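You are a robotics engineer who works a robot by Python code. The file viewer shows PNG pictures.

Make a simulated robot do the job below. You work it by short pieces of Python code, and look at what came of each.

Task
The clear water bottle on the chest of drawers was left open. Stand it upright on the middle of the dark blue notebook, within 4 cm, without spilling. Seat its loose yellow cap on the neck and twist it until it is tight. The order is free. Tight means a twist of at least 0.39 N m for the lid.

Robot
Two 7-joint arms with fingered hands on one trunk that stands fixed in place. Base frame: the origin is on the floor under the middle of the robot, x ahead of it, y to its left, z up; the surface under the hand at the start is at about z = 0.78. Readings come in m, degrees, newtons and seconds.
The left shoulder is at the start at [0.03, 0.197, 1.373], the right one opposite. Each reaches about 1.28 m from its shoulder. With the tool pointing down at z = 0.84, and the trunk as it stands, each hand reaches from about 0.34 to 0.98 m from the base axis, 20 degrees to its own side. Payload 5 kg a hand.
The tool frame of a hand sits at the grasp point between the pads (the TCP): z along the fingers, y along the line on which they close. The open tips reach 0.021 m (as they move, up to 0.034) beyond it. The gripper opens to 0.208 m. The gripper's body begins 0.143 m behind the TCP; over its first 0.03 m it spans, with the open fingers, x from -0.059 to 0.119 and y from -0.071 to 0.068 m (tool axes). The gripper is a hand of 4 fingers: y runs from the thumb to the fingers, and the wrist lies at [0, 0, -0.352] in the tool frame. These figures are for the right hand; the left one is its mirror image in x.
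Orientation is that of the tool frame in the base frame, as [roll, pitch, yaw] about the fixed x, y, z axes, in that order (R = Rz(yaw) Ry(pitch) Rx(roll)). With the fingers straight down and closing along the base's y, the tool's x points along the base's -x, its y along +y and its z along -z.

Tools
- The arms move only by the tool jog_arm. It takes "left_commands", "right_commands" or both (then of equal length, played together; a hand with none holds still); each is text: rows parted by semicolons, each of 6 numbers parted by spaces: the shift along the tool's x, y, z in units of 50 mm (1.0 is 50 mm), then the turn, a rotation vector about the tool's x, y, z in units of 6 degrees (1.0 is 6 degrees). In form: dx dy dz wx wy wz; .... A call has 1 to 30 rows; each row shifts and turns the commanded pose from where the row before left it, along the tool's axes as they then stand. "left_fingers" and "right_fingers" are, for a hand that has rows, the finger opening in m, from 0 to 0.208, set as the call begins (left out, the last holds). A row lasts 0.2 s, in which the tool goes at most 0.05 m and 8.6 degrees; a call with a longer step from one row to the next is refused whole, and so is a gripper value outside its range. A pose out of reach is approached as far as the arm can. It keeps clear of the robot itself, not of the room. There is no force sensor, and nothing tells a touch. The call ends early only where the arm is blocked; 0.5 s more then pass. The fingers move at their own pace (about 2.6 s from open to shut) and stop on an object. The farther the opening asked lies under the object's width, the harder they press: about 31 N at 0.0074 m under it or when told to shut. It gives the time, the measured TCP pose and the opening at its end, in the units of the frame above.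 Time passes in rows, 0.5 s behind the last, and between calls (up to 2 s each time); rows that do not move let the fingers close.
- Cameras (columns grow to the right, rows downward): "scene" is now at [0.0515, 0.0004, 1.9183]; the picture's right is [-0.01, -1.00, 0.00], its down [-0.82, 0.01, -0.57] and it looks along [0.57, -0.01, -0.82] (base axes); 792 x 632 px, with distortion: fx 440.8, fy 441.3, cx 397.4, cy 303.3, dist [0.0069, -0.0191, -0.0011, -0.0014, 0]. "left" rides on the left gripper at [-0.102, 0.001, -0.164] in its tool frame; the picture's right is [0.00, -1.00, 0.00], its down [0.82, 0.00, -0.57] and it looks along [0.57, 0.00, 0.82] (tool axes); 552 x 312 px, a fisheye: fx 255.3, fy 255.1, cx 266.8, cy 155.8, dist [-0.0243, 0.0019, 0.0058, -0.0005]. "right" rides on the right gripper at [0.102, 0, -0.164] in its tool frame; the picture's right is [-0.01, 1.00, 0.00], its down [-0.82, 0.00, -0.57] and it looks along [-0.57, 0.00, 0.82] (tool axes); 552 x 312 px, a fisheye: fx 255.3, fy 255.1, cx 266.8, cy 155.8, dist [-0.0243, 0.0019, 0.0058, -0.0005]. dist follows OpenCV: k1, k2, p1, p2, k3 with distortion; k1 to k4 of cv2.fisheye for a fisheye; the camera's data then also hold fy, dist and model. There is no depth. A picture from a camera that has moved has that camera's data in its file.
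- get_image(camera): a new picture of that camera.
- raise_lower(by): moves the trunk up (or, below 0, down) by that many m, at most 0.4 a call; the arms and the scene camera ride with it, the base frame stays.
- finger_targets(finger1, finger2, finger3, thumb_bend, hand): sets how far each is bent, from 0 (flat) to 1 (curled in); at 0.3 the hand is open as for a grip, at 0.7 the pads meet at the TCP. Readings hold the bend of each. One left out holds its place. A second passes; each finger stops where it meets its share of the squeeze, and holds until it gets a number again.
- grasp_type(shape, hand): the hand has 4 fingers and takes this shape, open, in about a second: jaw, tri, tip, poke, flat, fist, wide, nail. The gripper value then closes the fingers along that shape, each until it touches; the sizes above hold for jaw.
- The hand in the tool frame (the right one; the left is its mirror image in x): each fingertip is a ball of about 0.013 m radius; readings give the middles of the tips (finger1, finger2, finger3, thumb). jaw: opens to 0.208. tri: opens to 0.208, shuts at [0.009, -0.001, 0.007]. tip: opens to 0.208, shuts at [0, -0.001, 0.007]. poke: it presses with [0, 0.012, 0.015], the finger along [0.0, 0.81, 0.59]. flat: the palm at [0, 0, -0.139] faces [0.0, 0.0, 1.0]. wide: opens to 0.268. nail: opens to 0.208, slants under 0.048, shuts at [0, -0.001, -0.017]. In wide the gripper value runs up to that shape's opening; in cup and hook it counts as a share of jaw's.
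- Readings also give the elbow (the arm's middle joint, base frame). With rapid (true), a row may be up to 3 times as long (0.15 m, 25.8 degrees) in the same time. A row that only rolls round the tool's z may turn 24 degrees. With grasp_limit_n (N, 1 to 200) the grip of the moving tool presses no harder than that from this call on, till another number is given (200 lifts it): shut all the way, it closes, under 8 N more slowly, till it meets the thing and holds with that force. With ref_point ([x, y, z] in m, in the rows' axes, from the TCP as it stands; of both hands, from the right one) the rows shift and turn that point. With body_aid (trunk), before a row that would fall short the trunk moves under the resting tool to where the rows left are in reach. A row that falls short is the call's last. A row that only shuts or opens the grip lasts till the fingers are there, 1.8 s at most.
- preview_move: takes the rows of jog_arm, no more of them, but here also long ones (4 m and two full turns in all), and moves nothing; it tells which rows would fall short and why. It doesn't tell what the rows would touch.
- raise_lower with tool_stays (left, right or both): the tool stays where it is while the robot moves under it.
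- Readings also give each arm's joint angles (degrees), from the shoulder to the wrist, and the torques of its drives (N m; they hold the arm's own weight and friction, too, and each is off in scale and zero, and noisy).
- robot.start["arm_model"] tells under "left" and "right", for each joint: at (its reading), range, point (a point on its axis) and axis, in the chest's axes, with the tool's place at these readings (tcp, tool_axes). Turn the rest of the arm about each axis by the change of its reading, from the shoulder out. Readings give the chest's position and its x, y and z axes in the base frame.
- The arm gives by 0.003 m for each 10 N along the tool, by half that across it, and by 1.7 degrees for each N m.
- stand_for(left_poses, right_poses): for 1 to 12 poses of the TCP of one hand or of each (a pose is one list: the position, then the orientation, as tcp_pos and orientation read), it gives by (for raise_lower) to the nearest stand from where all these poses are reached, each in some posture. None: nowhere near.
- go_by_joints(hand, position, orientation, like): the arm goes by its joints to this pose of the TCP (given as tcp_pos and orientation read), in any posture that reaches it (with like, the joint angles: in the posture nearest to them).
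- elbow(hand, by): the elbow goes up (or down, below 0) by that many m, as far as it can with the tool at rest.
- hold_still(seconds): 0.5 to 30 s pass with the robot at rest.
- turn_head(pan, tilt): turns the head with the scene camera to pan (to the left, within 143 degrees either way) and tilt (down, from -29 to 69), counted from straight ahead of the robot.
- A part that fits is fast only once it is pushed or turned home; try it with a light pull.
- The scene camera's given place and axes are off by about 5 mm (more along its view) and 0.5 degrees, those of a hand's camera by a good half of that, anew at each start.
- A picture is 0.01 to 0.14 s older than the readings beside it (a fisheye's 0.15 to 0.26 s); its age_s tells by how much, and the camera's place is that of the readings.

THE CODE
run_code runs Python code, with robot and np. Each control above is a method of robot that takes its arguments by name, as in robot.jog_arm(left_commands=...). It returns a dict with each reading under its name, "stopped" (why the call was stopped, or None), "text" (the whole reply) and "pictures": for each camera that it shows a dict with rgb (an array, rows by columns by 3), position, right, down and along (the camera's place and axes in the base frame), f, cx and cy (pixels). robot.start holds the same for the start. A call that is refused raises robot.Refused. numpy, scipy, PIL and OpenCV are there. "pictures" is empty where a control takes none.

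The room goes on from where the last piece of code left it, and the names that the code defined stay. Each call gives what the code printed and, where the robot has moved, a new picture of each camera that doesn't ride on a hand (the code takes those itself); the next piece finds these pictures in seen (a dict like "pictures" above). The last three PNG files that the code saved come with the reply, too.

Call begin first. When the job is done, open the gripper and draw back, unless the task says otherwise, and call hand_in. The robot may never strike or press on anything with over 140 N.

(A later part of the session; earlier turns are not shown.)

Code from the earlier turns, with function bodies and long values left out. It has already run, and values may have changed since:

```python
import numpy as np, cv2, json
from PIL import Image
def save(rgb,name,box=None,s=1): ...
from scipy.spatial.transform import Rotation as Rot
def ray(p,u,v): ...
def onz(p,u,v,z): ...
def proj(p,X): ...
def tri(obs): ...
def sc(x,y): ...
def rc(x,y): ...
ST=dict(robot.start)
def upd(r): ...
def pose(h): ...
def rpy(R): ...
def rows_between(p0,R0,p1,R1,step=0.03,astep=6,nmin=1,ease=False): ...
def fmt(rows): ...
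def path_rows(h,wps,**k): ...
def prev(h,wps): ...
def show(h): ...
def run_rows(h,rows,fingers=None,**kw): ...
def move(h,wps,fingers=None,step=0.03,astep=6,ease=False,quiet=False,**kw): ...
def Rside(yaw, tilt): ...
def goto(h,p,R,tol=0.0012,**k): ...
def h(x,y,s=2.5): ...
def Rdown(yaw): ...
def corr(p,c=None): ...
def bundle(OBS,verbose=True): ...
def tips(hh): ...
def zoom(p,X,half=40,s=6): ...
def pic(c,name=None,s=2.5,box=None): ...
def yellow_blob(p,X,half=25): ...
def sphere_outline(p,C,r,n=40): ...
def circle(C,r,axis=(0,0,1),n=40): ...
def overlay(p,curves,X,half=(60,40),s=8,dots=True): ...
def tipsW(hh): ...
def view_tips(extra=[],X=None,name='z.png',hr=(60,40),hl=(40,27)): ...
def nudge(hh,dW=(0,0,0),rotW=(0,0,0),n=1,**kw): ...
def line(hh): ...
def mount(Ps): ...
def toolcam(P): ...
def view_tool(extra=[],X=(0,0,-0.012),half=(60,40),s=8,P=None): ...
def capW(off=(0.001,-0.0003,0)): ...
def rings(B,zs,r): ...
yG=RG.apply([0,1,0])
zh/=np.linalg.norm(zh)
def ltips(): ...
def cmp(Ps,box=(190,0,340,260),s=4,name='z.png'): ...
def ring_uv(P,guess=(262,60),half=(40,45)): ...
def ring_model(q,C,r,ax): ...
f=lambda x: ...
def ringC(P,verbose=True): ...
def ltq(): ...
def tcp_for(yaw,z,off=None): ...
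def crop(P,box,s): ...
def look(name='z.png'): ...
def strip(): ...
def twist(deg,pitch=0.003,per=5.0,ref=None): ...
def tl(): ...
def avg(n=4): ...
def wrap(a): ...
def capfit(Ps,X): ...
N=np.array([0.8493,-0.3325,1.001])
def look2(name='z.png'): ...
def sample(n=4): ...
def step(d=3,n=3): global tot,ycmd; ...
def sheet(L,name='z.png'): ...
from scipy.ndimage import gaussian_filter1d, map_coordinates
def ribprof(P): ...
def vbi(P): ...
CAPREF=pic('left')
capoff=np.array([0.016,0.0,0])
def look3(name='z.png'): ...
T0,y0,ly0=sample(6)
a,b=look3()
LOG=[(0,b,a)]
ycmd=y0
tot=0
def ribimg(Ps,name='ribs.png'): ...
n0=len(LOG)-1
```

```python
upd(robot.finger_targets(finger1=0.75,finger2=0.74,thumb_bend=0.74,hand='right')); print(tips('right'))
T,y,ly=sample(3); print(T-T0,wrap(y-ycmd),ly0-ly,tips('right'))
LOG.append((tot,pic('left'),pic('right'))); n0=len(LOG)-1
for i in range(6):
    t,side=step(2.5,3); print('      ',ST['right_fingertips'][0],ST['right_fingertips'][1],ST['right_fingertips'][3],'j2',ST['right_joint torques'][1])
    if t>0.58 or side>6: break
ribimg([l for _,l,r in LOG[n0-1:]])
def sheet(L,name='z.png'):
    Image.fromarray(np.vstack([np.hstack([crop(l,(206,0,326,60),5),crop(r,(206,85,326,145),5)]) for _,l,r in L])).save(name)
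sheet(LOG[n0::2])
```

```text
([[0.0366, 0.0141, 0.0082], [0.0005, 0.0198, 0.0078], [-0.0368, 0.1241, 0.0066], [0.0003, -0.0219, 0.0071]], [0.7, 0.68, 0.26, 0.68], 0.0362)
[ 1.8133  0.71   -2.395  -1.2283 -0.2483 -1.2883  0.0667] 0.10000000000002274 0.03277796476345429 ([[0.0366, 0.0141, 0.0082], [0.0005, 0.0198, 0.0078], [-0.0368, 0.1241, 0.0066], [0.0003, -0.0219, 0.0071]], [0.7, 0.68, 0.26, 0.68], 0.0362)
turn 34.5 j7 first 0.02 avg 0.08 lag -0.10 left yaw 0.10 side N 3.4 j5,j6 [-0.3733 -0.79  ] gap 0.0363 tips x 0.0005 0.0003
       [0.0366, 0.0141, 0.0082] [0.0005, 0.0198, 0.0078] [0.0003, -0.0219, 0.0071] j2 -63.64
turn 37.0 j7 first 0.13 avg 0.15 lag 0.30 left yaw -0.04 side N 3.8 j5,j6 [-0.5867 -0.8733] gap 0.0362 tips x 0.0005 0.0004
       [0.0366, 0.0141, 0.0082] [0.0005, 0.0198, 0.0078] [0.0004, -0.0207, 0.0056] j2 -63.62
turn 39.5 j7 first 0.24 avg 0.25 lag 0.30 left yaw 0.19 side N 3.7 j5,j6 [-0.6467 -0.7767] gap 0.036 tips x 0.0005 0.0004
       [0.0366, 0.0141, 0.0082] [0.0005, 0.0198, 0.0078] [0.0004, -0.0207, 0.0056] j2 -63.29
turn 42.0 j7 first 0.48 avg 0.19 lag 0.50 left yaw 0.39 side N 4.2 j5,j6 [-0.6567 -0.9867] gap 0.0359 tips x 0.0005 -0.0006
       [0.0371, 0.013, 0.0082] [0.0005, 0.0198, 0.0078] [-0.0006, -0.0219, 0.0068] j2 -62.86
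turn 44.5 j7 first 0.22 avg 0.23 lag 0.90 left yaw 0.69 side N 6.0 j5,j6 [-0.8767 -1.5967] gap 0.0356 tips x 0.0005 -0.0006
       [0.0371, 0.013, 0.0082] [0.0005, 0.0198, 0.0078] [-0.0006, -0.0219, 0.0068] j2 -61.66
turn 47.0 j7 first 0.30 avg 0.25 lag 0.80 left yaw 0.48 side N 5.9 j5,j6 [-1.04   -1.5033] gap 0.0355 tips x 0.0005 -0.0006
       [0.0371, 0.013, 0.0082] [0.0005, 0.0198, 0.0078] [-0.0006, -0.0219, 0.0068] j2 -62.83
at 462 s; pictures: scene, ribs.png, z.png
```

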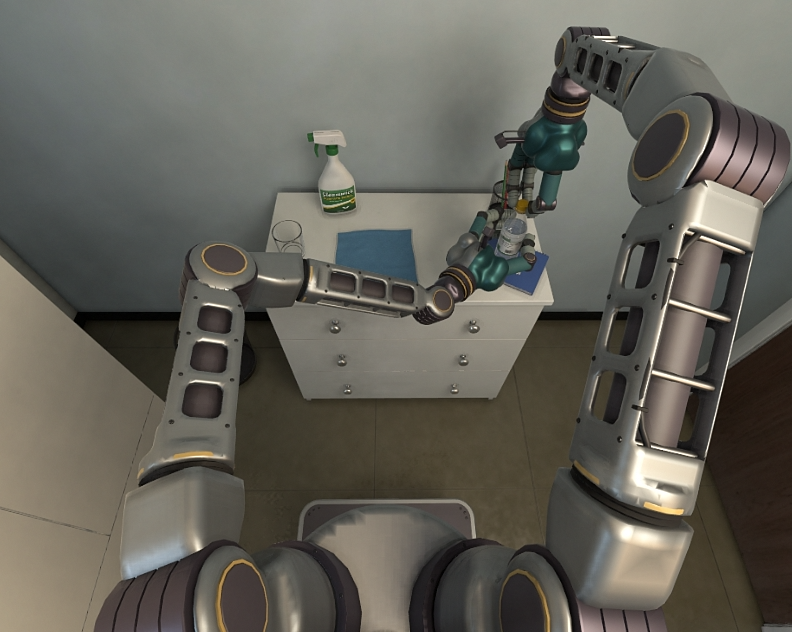

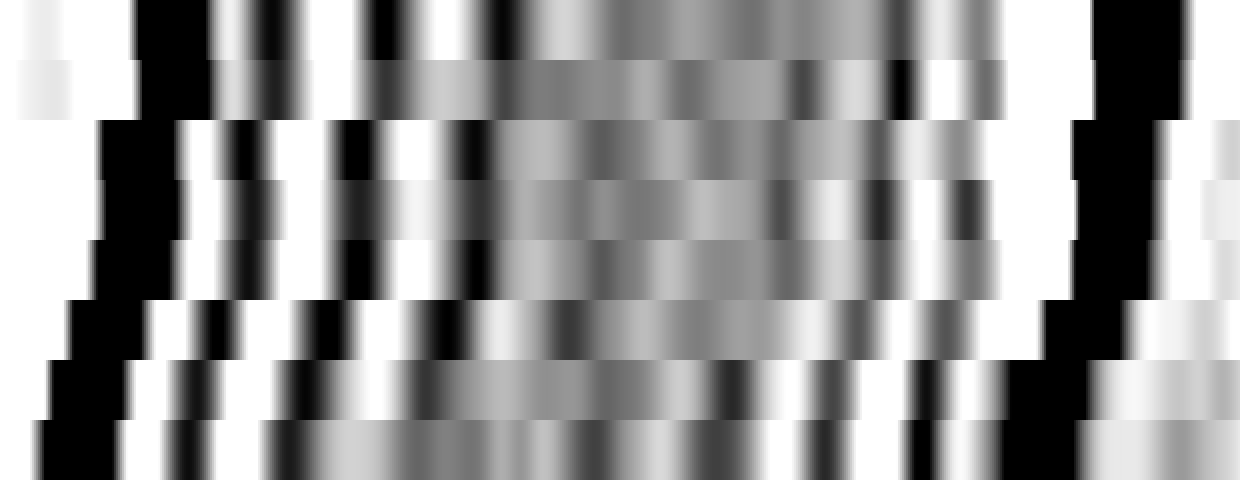

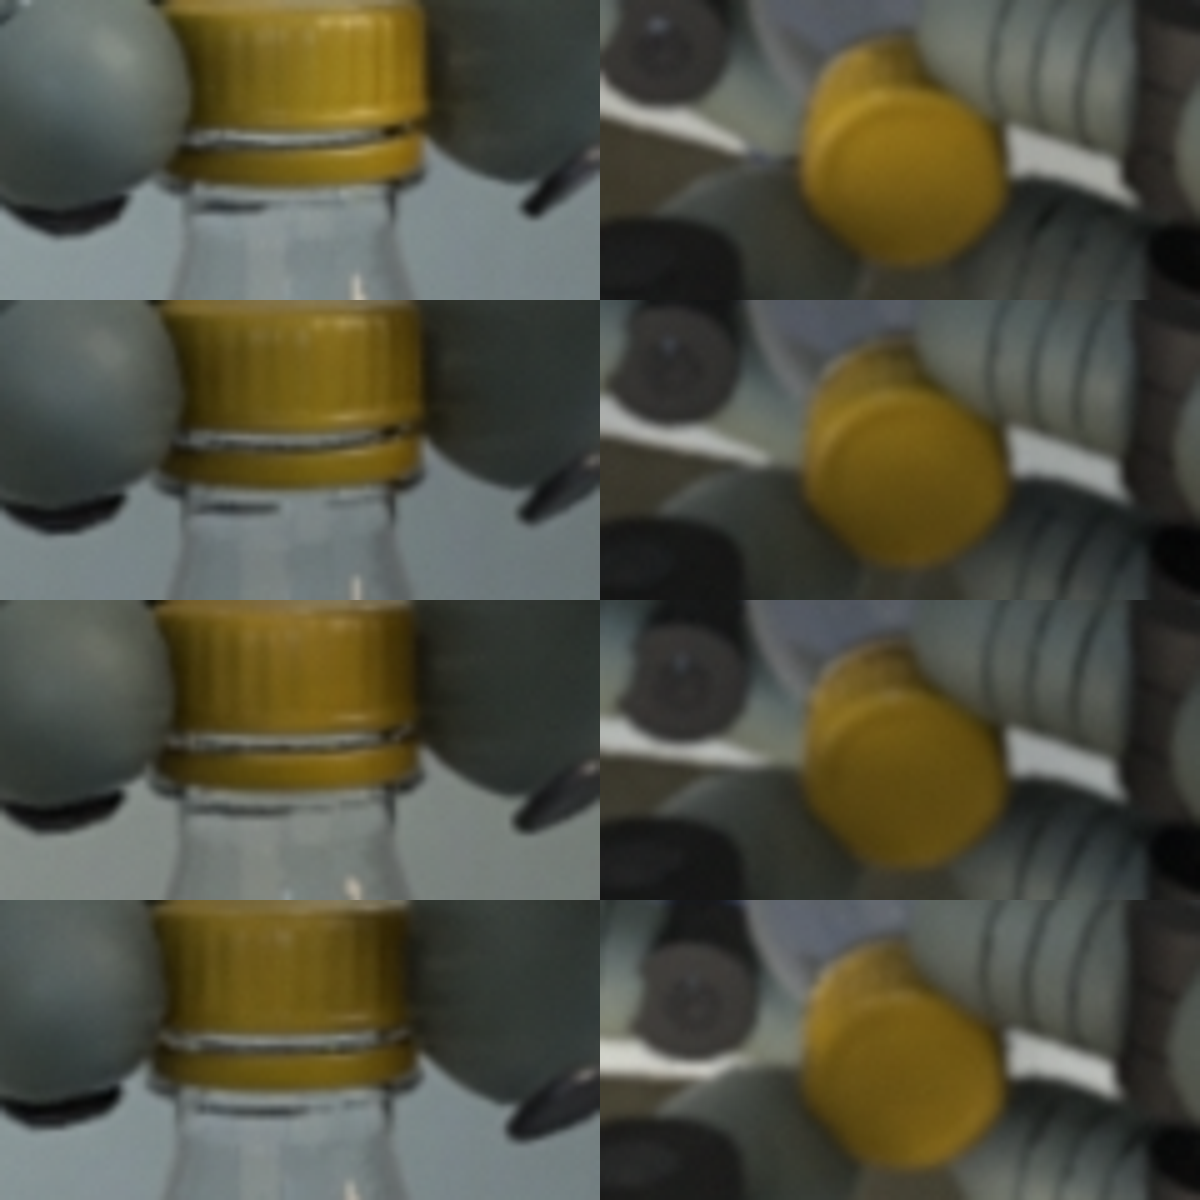

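```python
AM=robot.start['arm_model']
def fk(hh,q):
    m=AM[hh]; Rr=Rot.identity(); t=np.zeros(3); ax=[];pt=[]
    for i in range(7):
        a=np.array(m['axis'][i]);a/=np.linalg.norm(a);p_=np.array(m['point'][i])
        aw=Rr.apply(a);pw=Rr.apply(p_)+t; ax.append(aw);pt.append(pw)
        Ri=Rot.from_rotvec(aw*np.radians(q[i]-m['at'][i])); t=Ri.apply(t-pw)+pw; Rr=Ri*Rr
    Rt=Rr.as_matrix()@np.array(m['tool_axes']).T
    return np.array(ax),np.array(pt),Rr.apply(m['tcp'])+t,Rt
def capwrench(dT,q=None,off=None):
    ax,pt,tcp,Rt=fk('right',ST['right_joint angles'] if q is None else q)
    C=tcp+Rt@(np.array(capoff if off is None else off)+[0,0,0.007])
    J=np.array([np.concatenate([np.cross(ax[i],C-pt[i])@Rt,[ax[i]@Rt[:,2]]]) for i in range(7)])
    sg=np.array([0.9,1.0,0.9,0.7,0.13,0.2,0.12])
    return np.linalg.lstsq(J/sg[:,None],dT/sg,rcond=None)[0]   # Fx,Fy,Fz (tool), torque about the cap axis
T,y,ly=sample(10); print(T-T0,'wrench',capwrench(T-T0),'lag',wrap(y-ycmd),'left',ly0-ly)
qq=list(ST['right_joint angles']); qq[6]-=22
print('at 23-26 deg',capwrench(np.array([0,0,0,0,0.26+0.025,1.07-0.38,0.37]),qq))
def neck_c(P):
    g=P['rgb'][41:46].astype(float).mean((0,2)); us=np.arange(230,300,0.1); s=map_coordinates(g,[us],order=3)
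    l=us[(us<255)][np.argmin(s[us<255])]; r=us[us>272][np.argmin(s[us>272])]; return (l+r)/2
def ribphase(P):
    uc=neck_c(P); th=np.arange(-25,45.01,0.5); t=np.radians(th); D=0.148;r=0.0155
    us=uc+27.3*np.sin(t)*np.sqrt(1-(r/D)**2)/(1-r/D*np.cos(t))
    g=np.log(P['rgb'][...,:2].astype(float).sum(2)+1)
    pr=np.mean([map_coordinates(g,[np.full_like(us,v),us],order=3) for v in range(10,21)],0); pr-=gaussian_filter1d(pr,10)
    return uc,th,pr
def label_u(P):
    g=P['rgb'][205:211].astype(float).mean((0,2)); d=np.gradient(gaussian_filter1d(g,0.8))[250:275]; i=np.argmax(d); w=d[i-2:i+3]; return 250+i+np.sum(w*np.arange(-2,3))/w.sum()
rows=[]
for t,l,r in [(-1,CAPREF,None)]+LOG:
    uc,th,pr=ribphase(l); rows.append(np.tile(np.clip(128+pr*3500,0,255)[None,:],(5,1)))
    print(t,'neck %.2f'%uc,'label %.2f'%label_u(l))
Image.fromarray(np.vstack(rows).astype(np.uint8)).resize((141*8,len(rows)*40),Image.NEAREST).save('ribs.png')
```

```text
[ 4.3787 -0.1897 -3.5333 -2.2183 -0.924  -1.8527  0.344 ] wrench [-3.8868  4.749   2.7087  0.3535] lag 0.8000000000000114 left 0.4850902539317161
at 23-26 deg [ 1.2407 -1.394  -0.9542  0.39  ]
-1 neck 265.50 label 261.77
0 neck 257.85 label 262.75
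2 neck 263.60 label 262.73
4 neck 262.70 label 262.16
6 neck 261.95 label 262.04
8 neck 261.20 label 261.81
10 neck 260.60 label 261.67
12 neck 259.55 label 261.11
14 neck 259.15 label 261.02
17 neck 258.15 label 260.90
20 neck 258.20 label 260.77
23 neck 257.25 label 260.19
26 neck 256.90 label 260.09
29 neck 256.95 label 260.71
32 neck 256.95 label 255.06
32 neck 263.70 label 255.01
34.5 neck 262.90 label 253.94
37.0 neck 263.25 label 253.05
39.5 neck 268.00 label 252.02
Traceback (most recent call last):
  File "code60", line 34, in <module>
    print(t,'neck %.2f'%uc,'label %.2f'%label_u(l))
                                        ~~~~~~~^^^
  File "code60", line 30, in label_u
    g=P['rgb'][205:211].astype(float).mean((0,2)); d=np.gradient(gaussian_filter1d(g,0.8))[250:275]; i=np.argmax(d); w=d[i-2:i+3]; return 250+i+np.sum(w*np.arange(-2,3))/w.sum()
                                                                                                                                                       ~^~~~~~~~~~~~~~~~
ValueError: operands could not be broadcast together with shapes (0,) (5,)
at 467 s; pictures: scene
```

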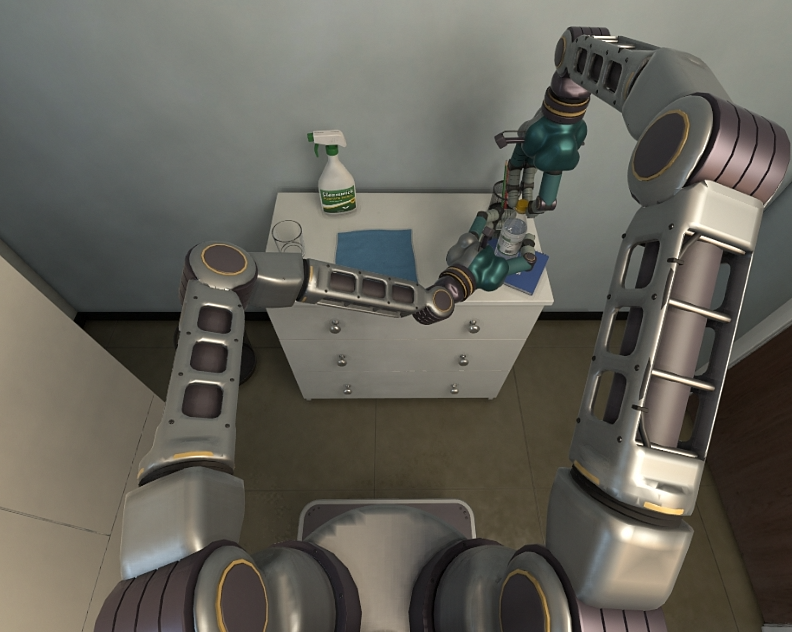

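```python
ltips(); print(ST['left_bend'])
P=pic('left','l.png',2)
cmp([LOG[12][1],LOG[13][1],P],box=(150,0,380,260),s=2.5 and 2)
print([t for t,_,_ in LOG])
```

```text
[0.8542, -0.3342, 0.9011] [175.6, 83.0, 133.4] [[-0.0365, 0.0287, 0.0079], [0.0004, 0.035, 0.008], [0.0373, 0.0355, 0.0082], [-0.0006, -0.0397, 0.0052]] 0.0469 tq [-16.26, -42.67, 25.21, 4.33, -2.43, -2.82, 0.67] | right gap 0.0355
[0.64, 0.62, 0.61, 0.6]
[0, 2, 4, 6, 8, 10, 12, 14, 17, 20, 23, 26, 29, 32, 32, 34.5, 37.0, 39.5, 42.0, 44.5, 47.0]
at 467 s; pictures: l.png, z.png
```

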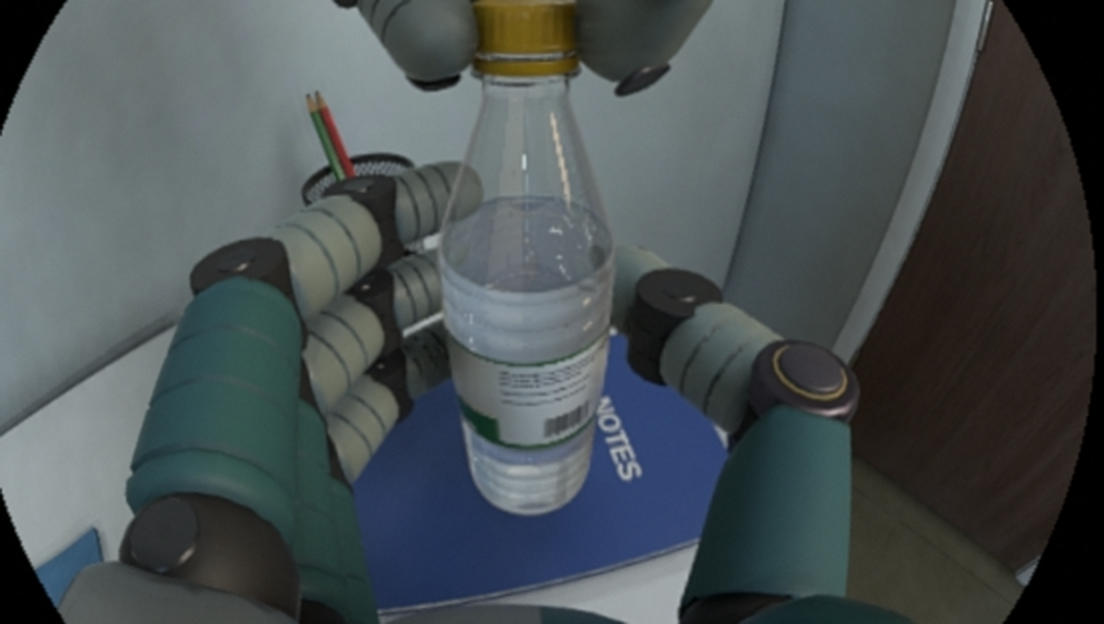

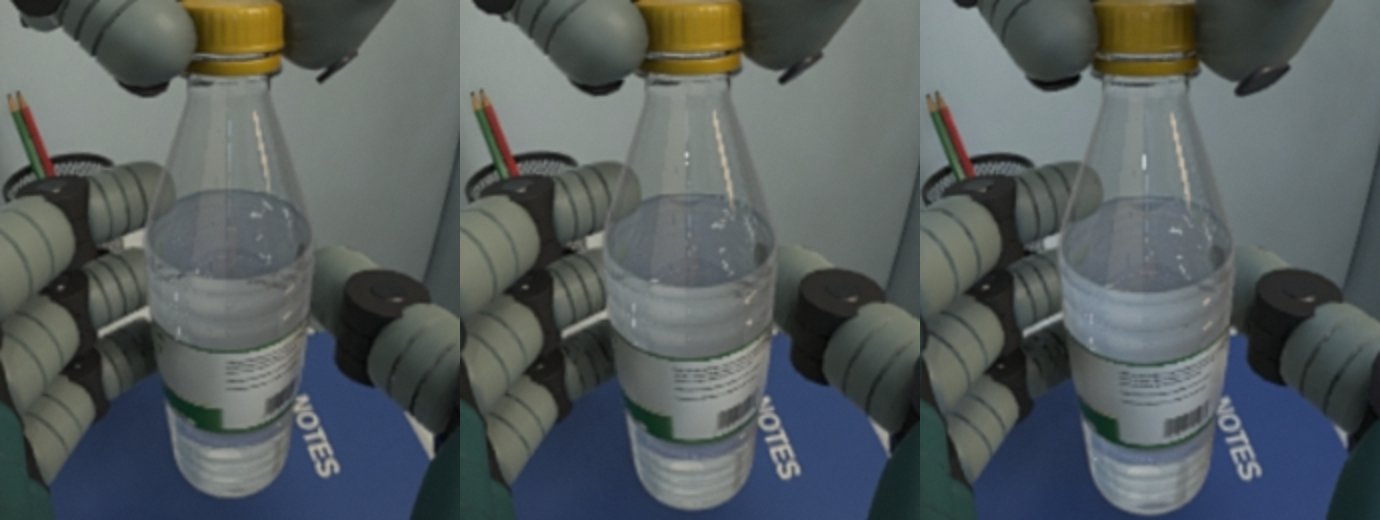

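```python
upd(robot.jog_arm(right_commands='0 0 0 0 0 0',right_fingers=0.042)); upd(robot.hold_still(seconds=1.0)); tl(); print(tips('right'))
nudge('right',[0,0,0.08],n=5)
upd(robot.jog_arm(left_commands='0 0 0 0 0 0',grasp_limit_n=6)); 
upd(robot.jog_arm(left_commands='0 0 0 0 0 0',left_fingers=0.060)); upd(robot.hold_still(seconds=0.5))
upd(robot.jog_arm(left_commands='0 0 0 0 0 0',left_fingers=0.072)); upd(robot.hold_still(seconds=0.8))
upd(robot.jog_arm(left_commands='0 0 0 0 0 0',left_fingers=0.092)); upd(robot.hold_still(seconds=1.0)); ltips()
CAPREF2=pic('left','l.png',2)
CV=[]
for yaw in (93,10,175):
    goto('right',[0.848,-0.331,1.088],Rdown(yaw),astep=8,fingers=0.08 if yaw==93 else None)
    upd(robot.hold_still(seconds=0.6)); P=pic('right'); CV.append(P)
X,res=capfit(CV,N); print(X,res)
ims=[overlay(P,[circle(X+[0,0,0.005],0.0155),circle(X-[0,0,0.0135],0.0158)],X,half=(30,30),s=10) for P in CV]
Image.fromarray(np.hstack(ims)).save('z.png')
```

```text
R [0.8507, -0.3485, 1.0083] [179.9, 0.1, 93.2] j7 -4.5 tq [-24.15, -60.72, 2.95, -17.43, -0.21, 0.31, -0.03] gap 0.0436 
   L [0.8533, -0.3329, 0.9012] [177.0, 83.1, 135.4] [-17.77, -43.43, 24.5, 3.61, -2.66, -2.19, 0.63]
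([[0.0375, 0.0344, 0.0082], [-0.0001, 0.0336, 0.0079], [-0.0369, 0.164, -0.0204], [-0.0004, -0.0372, 0.0062]], [0.62, 0.62, 0.0, 0.62], 0.0436)
[0.8529, -0.3331, 0.9005] [178.9, 83.2, 137.4] [[-0.037, 0.0577, 0.0082], [0.0003, 0.0579, 0.0093], [0.0372, 0.0578, 0.0083], [-0.0007, -0.0608, 0.0064]] 0.0907 tq [-19.45, -44.55, 26.95, 3.1, -3.63, -2.83, 0.41] | right gap 0.0436
right [0.8479, -0.3324, 1.0853] [-179.5, -0.1, 93.2] gap 0.0799 q [1.0, 45.9, -4.7, 54.3, -16.9, 79.1, -4.3] tq [-24.55, -63.09, 2.47, -17.01, -0.25, 0.15, -0.2] elbow [0.4034, -0.3088, 1.4896] chest [0.0057, -0.0011, 1.2058]
right [0.8492, -0.332, 1.0879] [179.8, 0.1, 10.0] gap 0.0795 q [-5.9, 46.5, -19.4, 54.8, -6.3, 77.6, 73.8] tq [-24.01, -60.41, 0.19, -18.0, -0.66, 0.26, -0.2] elbow [0.4058, -0.2768, 1.4998] chest [0.0056, -0.001, 1.2055]
right [0.8474, -0.3316, 1.0884] [-179.9, 0.3, 174.9] gap 0.0795 q [7.8, 45.2, 10.2, 55.6, -27.9, 80.2, -80.7] tq [-22.77, -61.72, 7.71, -15.68, 0.05, 0.42, -0.28] elbow [0.3979, -0.3448, 1.4822] chest [0.0055, -0.0012, 1.2055]
[ 0.8422 -0.3278  1.0005] [0.0005, 0.0016, 0.0013]
at 490 s; pictures: scene, l.png, z.png
```

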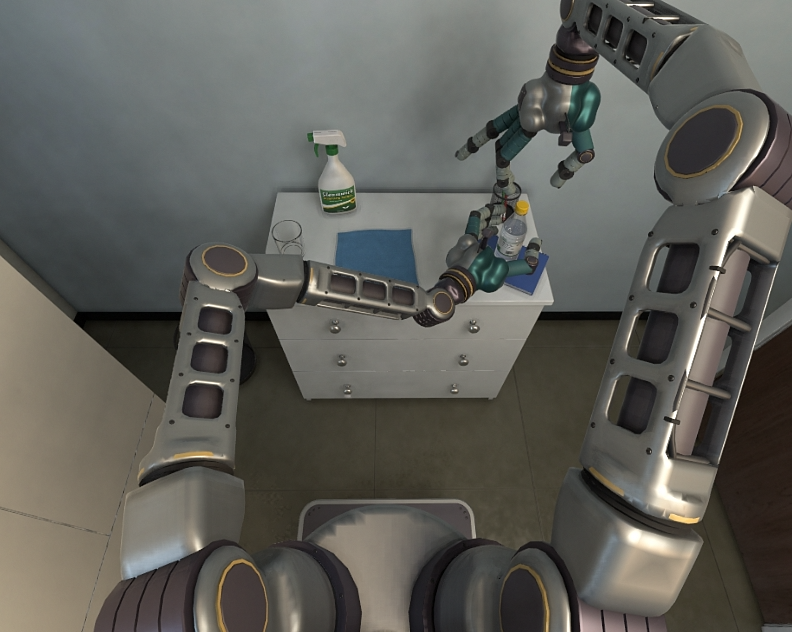

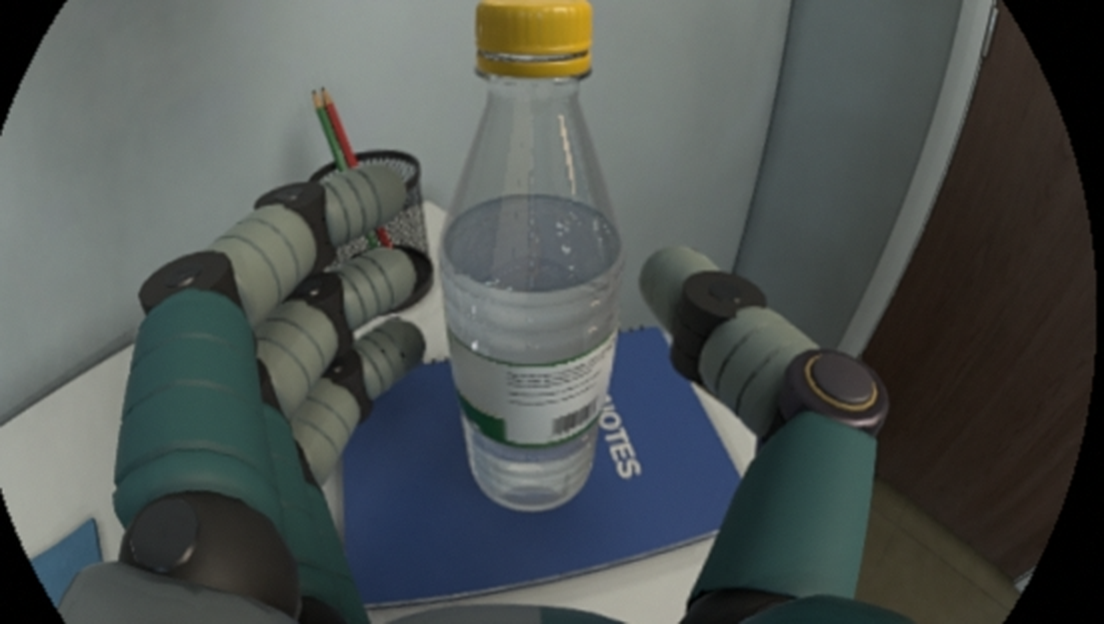

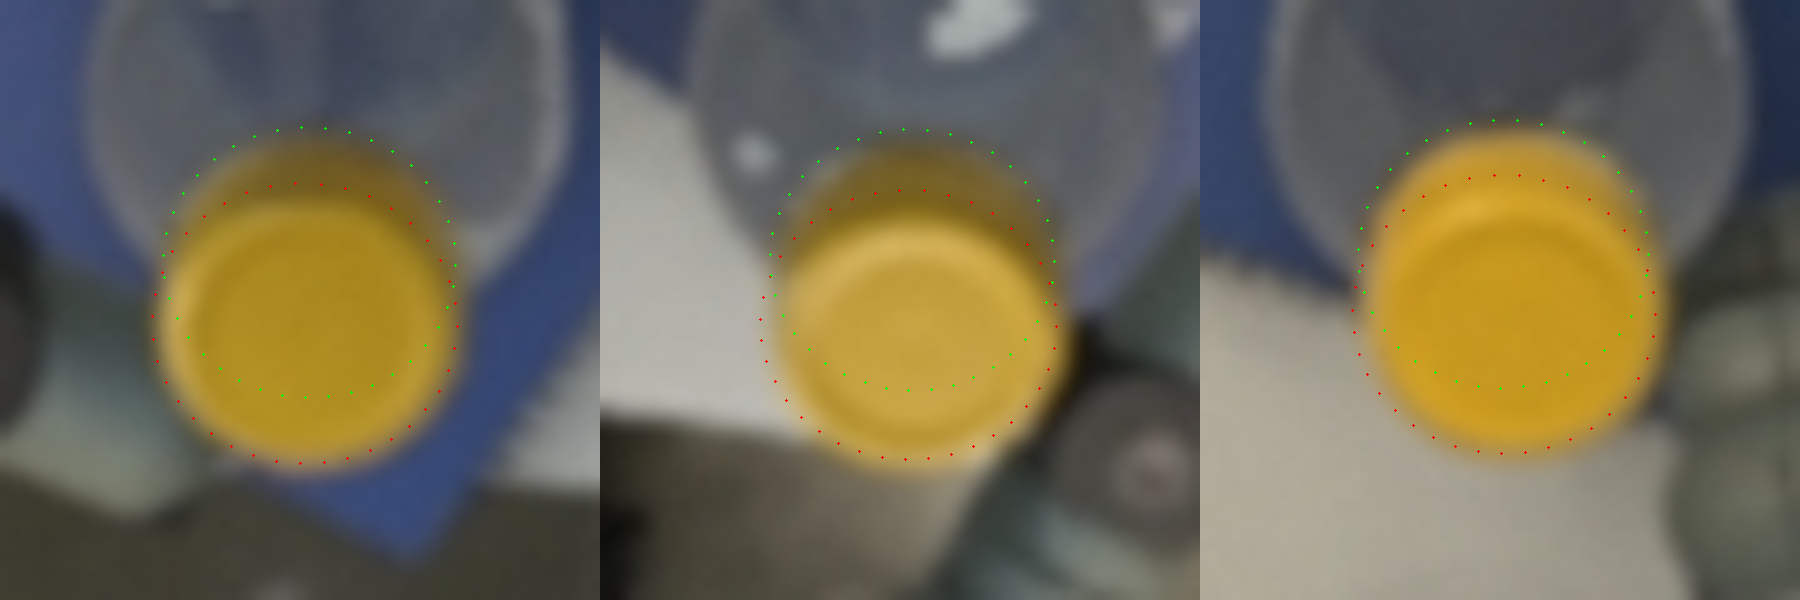

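```python
Bn=np.array([0.8424,-0.3275,0])
RL=Rside(-42,0.5)
GL=Bn+[0,0,0.872]-0.003*zh+0.0015*yG
goto('left',GL,RL,step=0.008,astep=2,tol=0.001)
upd(robot.hold_still(seconds=0.5)); P0=pic('left'); ltips()
upd(robot.jog_arm(left_commands='0 0 0 0 0 0',left_fingers=0.074,grasp_limit_n=5))
upd(robot.jog_arm(left_commands='0 0 0 0 0 0',left_fingers=0.0,grasp_limit_n=5)); upd(robot.hold_still(seconds=0.8)); ltips(); P1=pic('left')
upd(robot.jog_arm(left_commands='0 0 0 0 0 0',grasp_limit_n=200)); upd(robot.hold_still(seconds=1.5)); ltips(); P2=pic('left')
cmp([P0,P1,P2],box=(170,0,360,260),s=3,name='l.png')
CV=[]
for yaw in (175,90,135):
    goto('right',[Bn[0],Bn[1],1.088],Rdown(yaw),astep=8)
    upd(robot.hold_still(seconds=0.6)); P=pic('right'); CV.append(P)
X,res=capfit(CV,N); print(X,res); print([onz(corr(P),*yellow_blob(P,X)[0],1.0005) for P in CV])
save(CV[-1]['rgb'],'r.png',(150,0,400,180),5)
```

```text
left [0.8417, -0.3256, 0.8723] [-170.1, 89.4, 147.9] gap 0.0908 q [19.9, 95.9, 42.9, 92.7, -42.4, -46.9, 37.2] tq [-18.55, -42.5, 28.02, 5.97, -3.57, -3.19, 0.35] elbow [0.483, 0.295, 1.0889] chest [0.0056, -0.001, 1.2055]
[0.8417, -0.3256, 0.8724] [-169.6, 89.4, 148.3] [[-0.037, 0.0577, 0.0082], [0.0003, 0.0579, 0.0093], [0.0372, 0.0578, 0.0083], [-0.0007, -0.0608, 0.0064]] 0.0908 tq [-19.4, -42.64, 27.33, 7.0, -3.32, -3.37, 0.4] | right gap 0.0795
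[0.8416, -0.3257, 0.8724] [143.8, 89.6, 101.7] [[-0.0372, 0.0399, 0.0078], [-0.0003, 0.0406, 0.0087], [0.0362, 0.0401, 0.0078], [0.0002, -0.0468, 0.0053]] 0.0591 tq [-19.78, -41.59, 27.06, 6.89, -3.44, -3.13, 0.29] | right gap 0.0795
[0.8406, -0.3246, 0.8709] [151.9, 89.6, 109.8] [[-0.0375, 0.0372, 0.0077], [-0.0006, 0.0384, 0.0079], [0.037, 0.0384, 0.0079], [-0.0001, -0.043, 0.0047]] 0.0564 tq [-18.07, -42.21, 26.34, 6.61, -3.28, -3.34, 0.39] | right gap 0.0795
right [0.8419, -0.3268, 1.0865] [-180.0, 0.1, 175.0] gap 0.0795 q [7.8, 44.3, 10.2, 57.7, -27.8, 79.2, -80.1] tq [-22.56, -61.55, 4.96, -15.94, 0.12, 0.42, -0.13] elbow [0.3916, -0.3442, 1.4882] chest [0.0055, -0.0011, 1.2055]
right [0.8444, -0.3276, 1.0879] [179.8, 0.3, 90.2] gap 0.0795 q [0.5, 44.4, -4.6, 56.8, -17.5, 77.6, -0.4] tq [-22.31, -62.29, 3.45, -15.59, -0.31, 0.31, -0.21] elbow [0.3937, -0.3113, 1.4944] chest [0.0047, -0.001, 1.2042]
right [0.842, -0.3278, 1.0887] [179.8, -0.4, 134.8] gap 0.0795 q [4.7, 44.3, 3.7, 56.7, -22.7, 79.0, -42.5] tq [-24.23, -61.17, 4.89, -17.88, -0.02, 0.17, -0.2] elbow [0.3922, -0.3285, 1.4897] chest [0.0047, -0.0012, 1.2042]
[ 0.841  -0.3257  1.0023] [0.0007, 0.0007, 0.0012]
[array([ 0.8422, -0.3253,  1.0005]), array([ 0.8415, -0.3266,  1.0005]), array([ 0.8402, -0.3263,  1.0005])]
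at 509 s; pictures: scene, l.png, r.png
```

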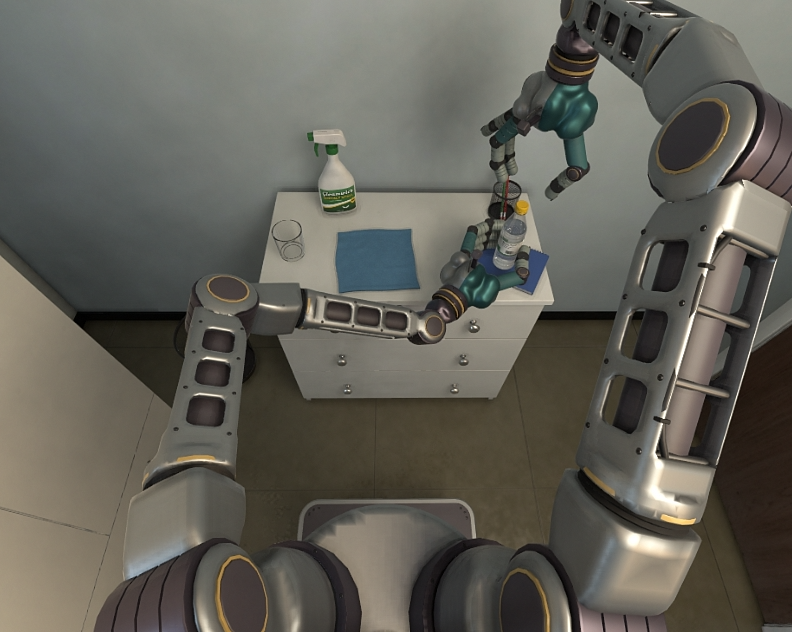

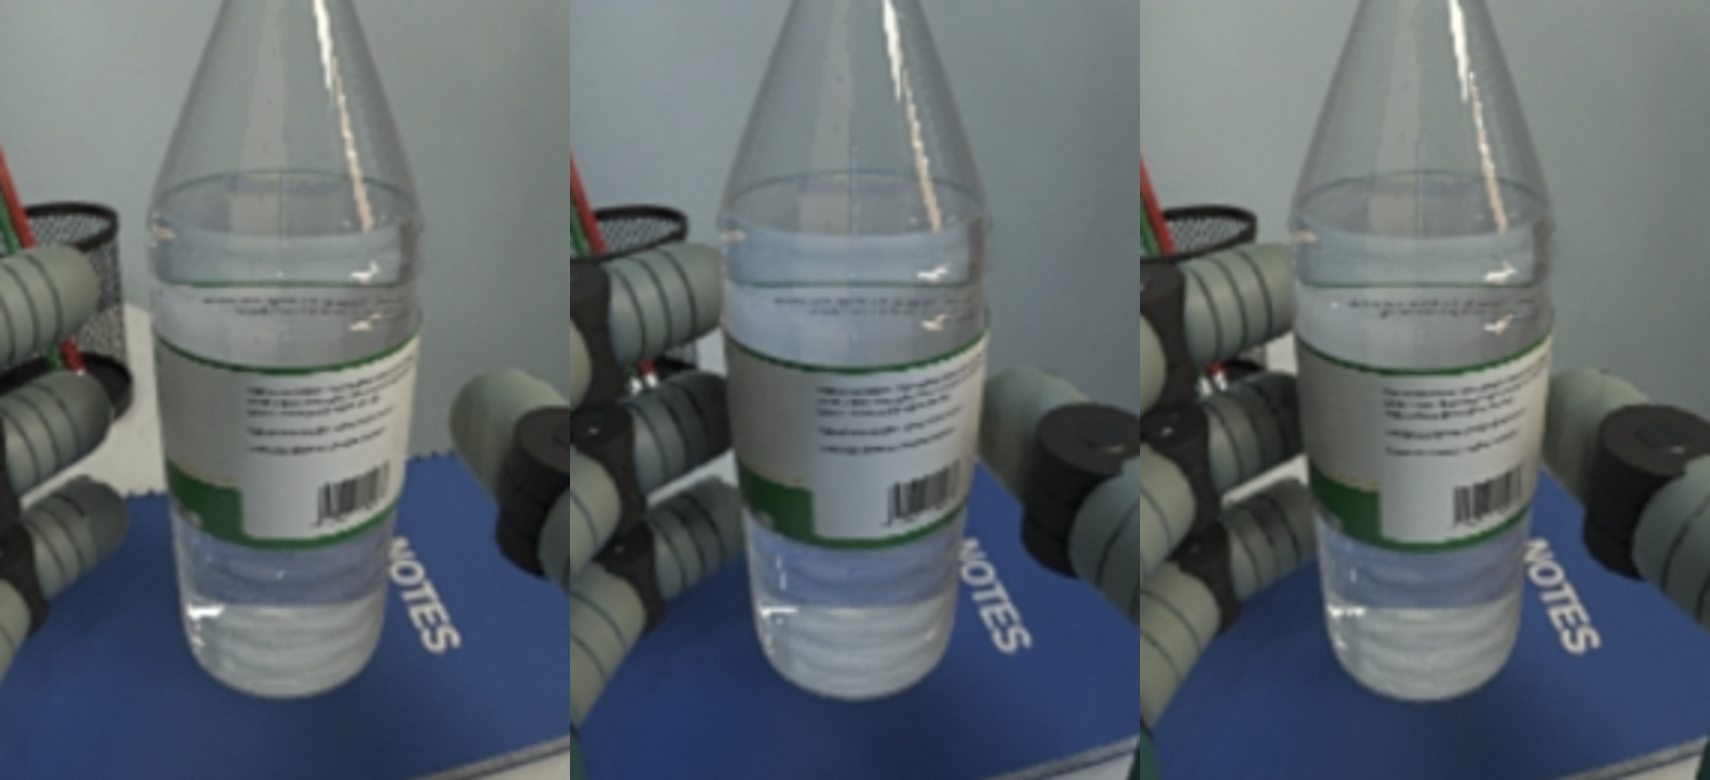

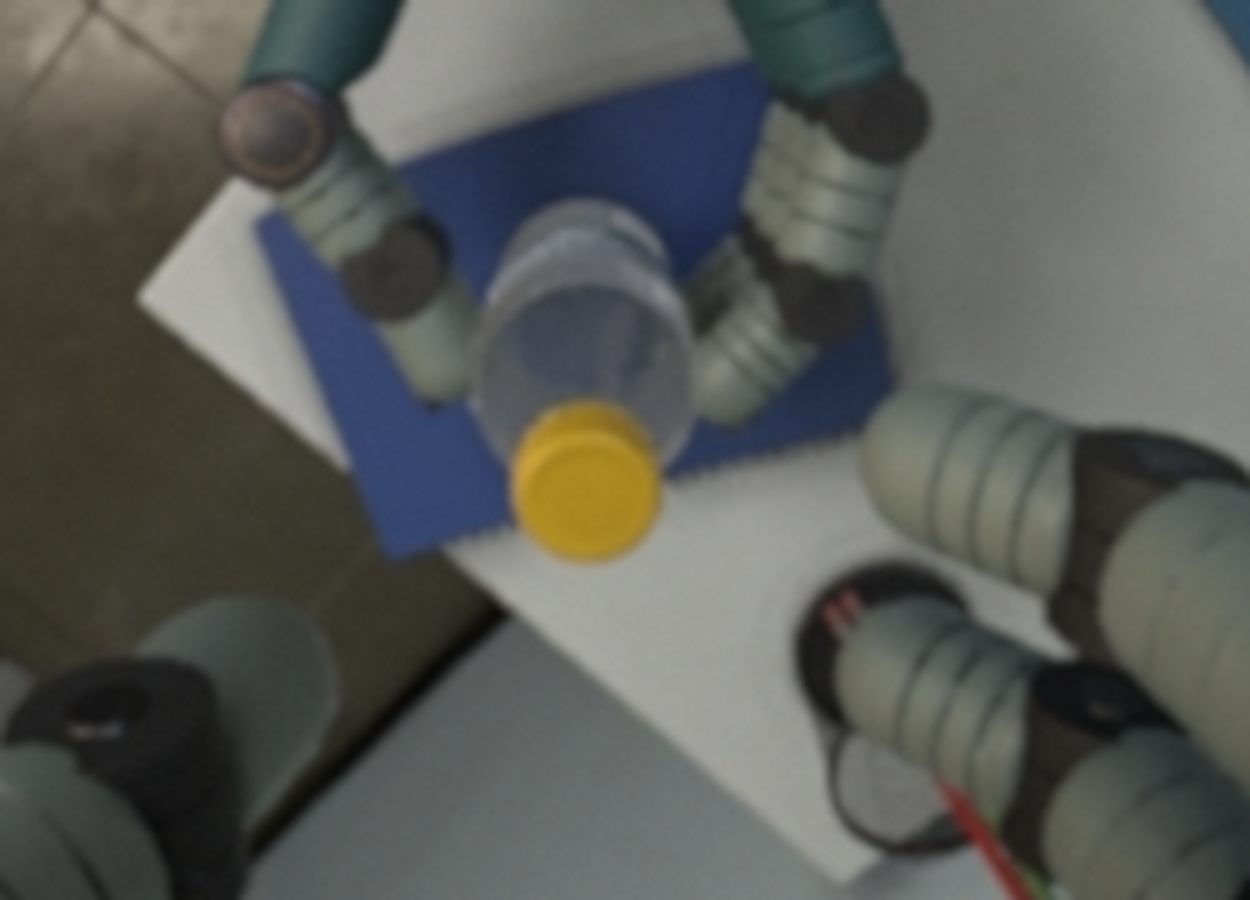

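```python
N=np.array([0.8414,-0.3263,1.001]); capoff=np.array([0.017,0.002,0])
goto('right',tcp_for(150,1.085),Rdown(150),fingers=0.044); upd(robot.hold_still(seconds=0.6)); print(tips('right'))
goto('right',tcp_for(150,1.04),Rdown(150),step=0.015)
goto('right',tcp_for(150,1.0085),Rdown(150),step=0.008,tol=0.001)
upd(robot.hold_still(seconds=0.6)); tl()
def look4(name='z.png'):
    o=np.array(capoff)
    im,a=view_tool([circle(o+[0,0,0.0015],.0152),circle(o+[0,0,0.015],.0155),circle(o+[0,0,0.020],.0158)],X=(0.014,0,0.007),s=8,half=(60,45))
    s_=pic('scene'); uv=proj(corr(s_),N)[0].astype(int)
    Image.fromarray(np.hstack([crop(s_,(uv[0]-45,uv[1]-45,uv[0]+45,uv[1]+45),8),im])).save(name); return a
a=look4()
```

```text
right [0.8558, -0.3366, 1.0855] [-179.9, 0.1, 150.0] gap 0.0444 q [6.0, 46.6, 6.0, 52.7, -25.0, 80.7, -57.9] tq [-25.88, -62.8, 4.69, -15.73, -0.05, 0.23, -0.23] elbow [0.4055, -0.3315, 1.4745] chest [0.0048, -0.0011, 1.2042]
([[0.0368, 0.0348, 0.0077], [0.0007, 0.0355, 0.0082], [-0.0368, 0.1635, -0.0198], [0.001, -0.0378, 0.0057]], [0.62, 0.62, 0.0, 0.61], 0.0442)
right [0.8544, -0.3365, 1.0401] [-179.9, 0.0, 150.0] gap 0.0442 q [7.0, 47.5, 5.7, 56.4, -25.1, 76.1, -57.2] tq [-25.39, -63.34, 5.44, -14.19, -0.22, 0.54, -0.2] elbow [0.4113, -0.3365, 1.4676] chest [0.0047, -0.0011, 1.2042]
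right [0.8573, -0.3368, 1.0083] [180.0, -0.2, 150.0] gap 0.0442 q [7.8, 48.9, 5.4, 57.7, -25.2, 73.5, -57.1] tq [-24.97, -63.15, 5.7, -14.02, -0.05, 0.63, -0.35] elbow [0.419, -0.3398, 1.4518] chest [0.005, -0.001, 1.2042]
R [0.8569, -0.3366, 1.0083] [180.0, -0.2, 150.0] j7 -57.1 tq [-24.44, -63.45, 5.35, -13.95, -0.13, 0.43, 0.09] gap 0.0442 
   L [0.8414, -0.3248, 0.8706] [132.4, 89.6, 90.2] [-18.94, -41.96, 27.37, 6.16, -3.55, -3.35, 0.42]
at 516 s; pictures: scene, z.png
```

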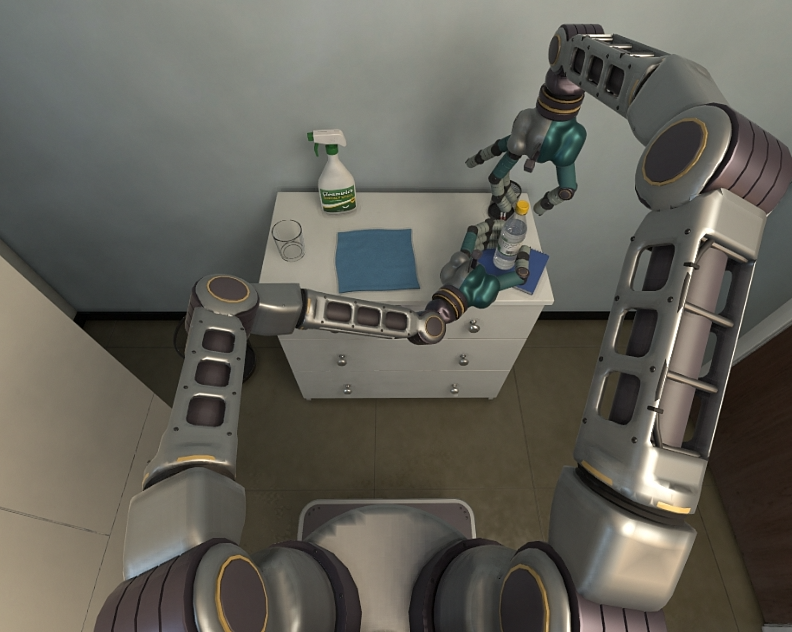

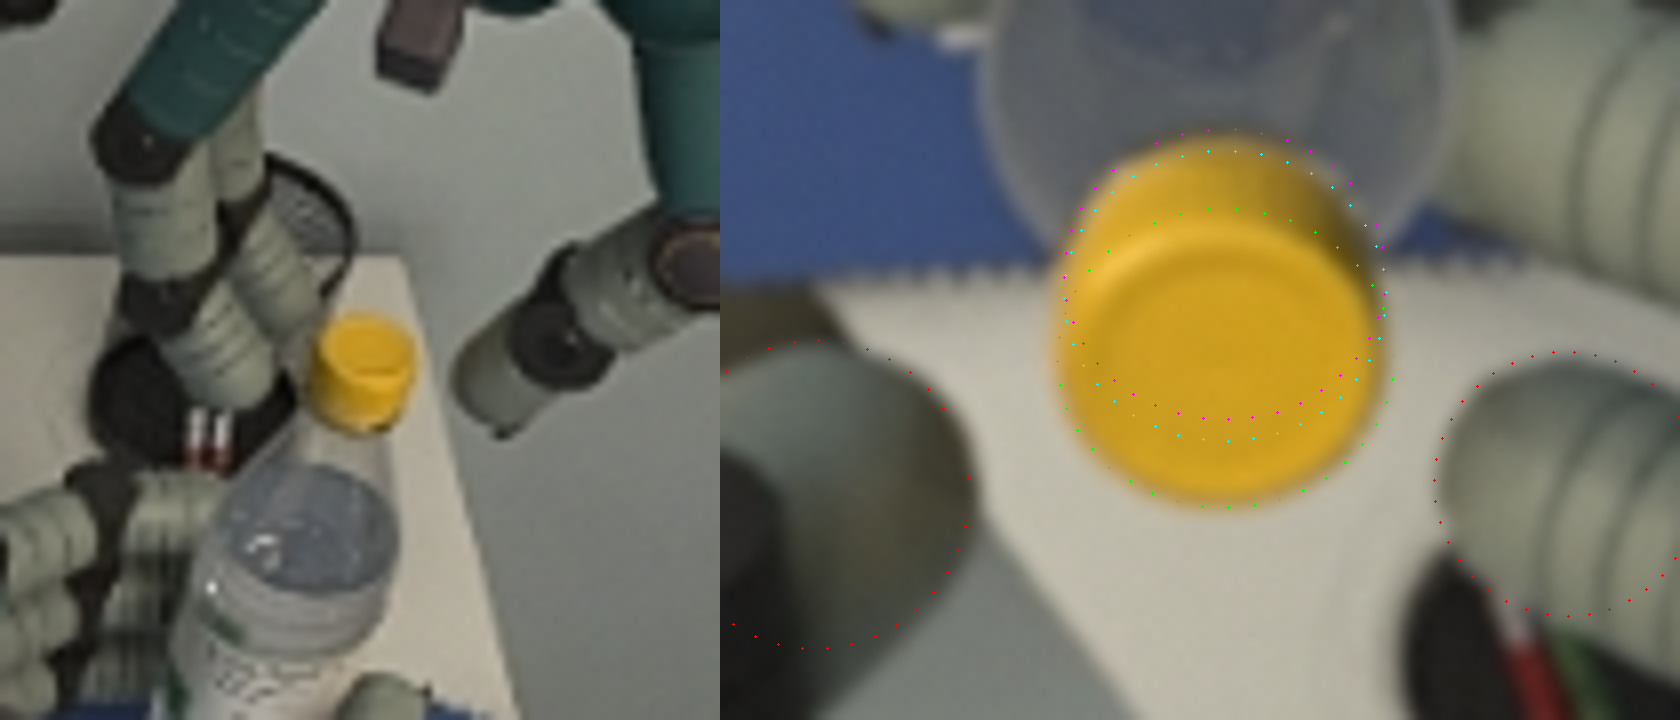

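```python
def label_u(P):
    g=P['rgb'][165:176].astype(float).mean((0,2)); d=np.gradient(gaussian_filter1d(g,0.8)); i=232+np.argmax(d[232:258]); w=np.clip(d[i-2:i+3],0,None); return i+np.sum(w*np.arange(-2,3))/w.sum()
T0,y0,ly0=sample(10); print('free',T0,y0,ly0); lab0=label_u(pic('left'))
upd(robot.jog_arm(right_commands='0 0 0 0 0 0',right_fingers=0.0,grasp_limit_n=7)); upd(robot.hold_still(seconds=1.0))
upd(robot.jog_arm(right_commands='0 0 0 0 0 0',grasp_limit_n=200)); upd(robot.hold_still(seconds=1.0))
T1,y1,ly1=sample(3); print('gripped',capwrench(T1-T0),tips('right'))
LOG2=[(0,pic('left'),pic('right'))]; ycmd=y0; tot=0
def step2(d=3,n=3):
    global ycmd,tot
    twist(d,pitch=0.002); ycmd-=d; tot+=d
    T,y,ly=sample(n); l=pic('left'); LOG2.append((tot,l,pic('right')))
    w=capwrench(T-T0); lab=label_u(l)-lab0
    F=ST['right_fingertips']
    print('turn',tot,'F',np.round(w[:3],1),'torque %.2f'%w[3],'j7 %.2f'%(T[6]-T0[6]),'lag %.2f'%wrap(y-ycmd),'left yaw %.2f'%(ly0-ly),'label %.2f'%lab,'lgap',ST['left_finger_gap'],'y',F[0][1],F[1][1],F[3][1])
    return w,lab
for i in range(12):
    w,lab=step2(3,3)
    if w[3]>0.56 or np.hypot(w[0],w[1])>7 or lab<-3: break
a=look4()
```

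```text
free [-23.953 -63.647   5.287 -15.214  -0.05    0.455  -0.142] 150.0 -42.11917841865892
gripped [ 0.3023 -1.1376 -2.8079  0.0148] ([[0.0371, 0.0169, 0.0076], [0.0001, 0.0187, 0.0081], [-0.0365, 0.1236, 0.0052], [-0.0002, -0.0211, 0.0058]], [0.69, 0.68, 0.25, 0.67], 0.0137)
turn 3 F [ 0.8 -0.8 -2.1] torque 0.07 j7 0.09 lag -0.30 left yaw 0.08 label 0.73 lgap 0.0553 y 0.0169 0.0187 -0.0211
turn 6 F [ 0.8 -1.1 -2.1] torque 0.18 j7 0.16 lag 0.00 left yaw 0.15 label 0.58 lgap 0.0553 y 0.0169 0.0182 -0.0193
turn 9 F [ 0.4 -1.5 -2.9] torque 0.21 j7 0.21 lag 0.30 left yaw 0.28 label -0.06 lgap 0.0553 y 0.0161 0.0182 -0.0193
turn 12 F [ 1.2 -2.1 -2.1] torque 0.28 j7 0.27 lag 0.60 left yaw 0.55 label -0.27 lgap 0.0557 y 0.0161 0.0182 -0.0193
turn 15 F [ 1.  -2.4 -2.5] torque 0.43 j7 0.41 lag 0.50 left yaw 0.65 label -1.03 lgap 0.0557 y 0.0161 0.0165 -0.0193
turn 18 F [ 1.  -2.6 -3.8] torque 0.53 j7 0.46 lag 0.70 left yaw 0.81 label -1.49 lgap 0.0552 y 0.0161 0.0165 -0.0193
turn 21 F [-1.2 -0.9 -3.3] torque 0.21 j7 0.20 lag 0.40 left yaw 0.58 label -5.23 lgap 0.055 y 0.0161 0.0157 -0.0193
at 543 s; pictures: scene, z.png
```

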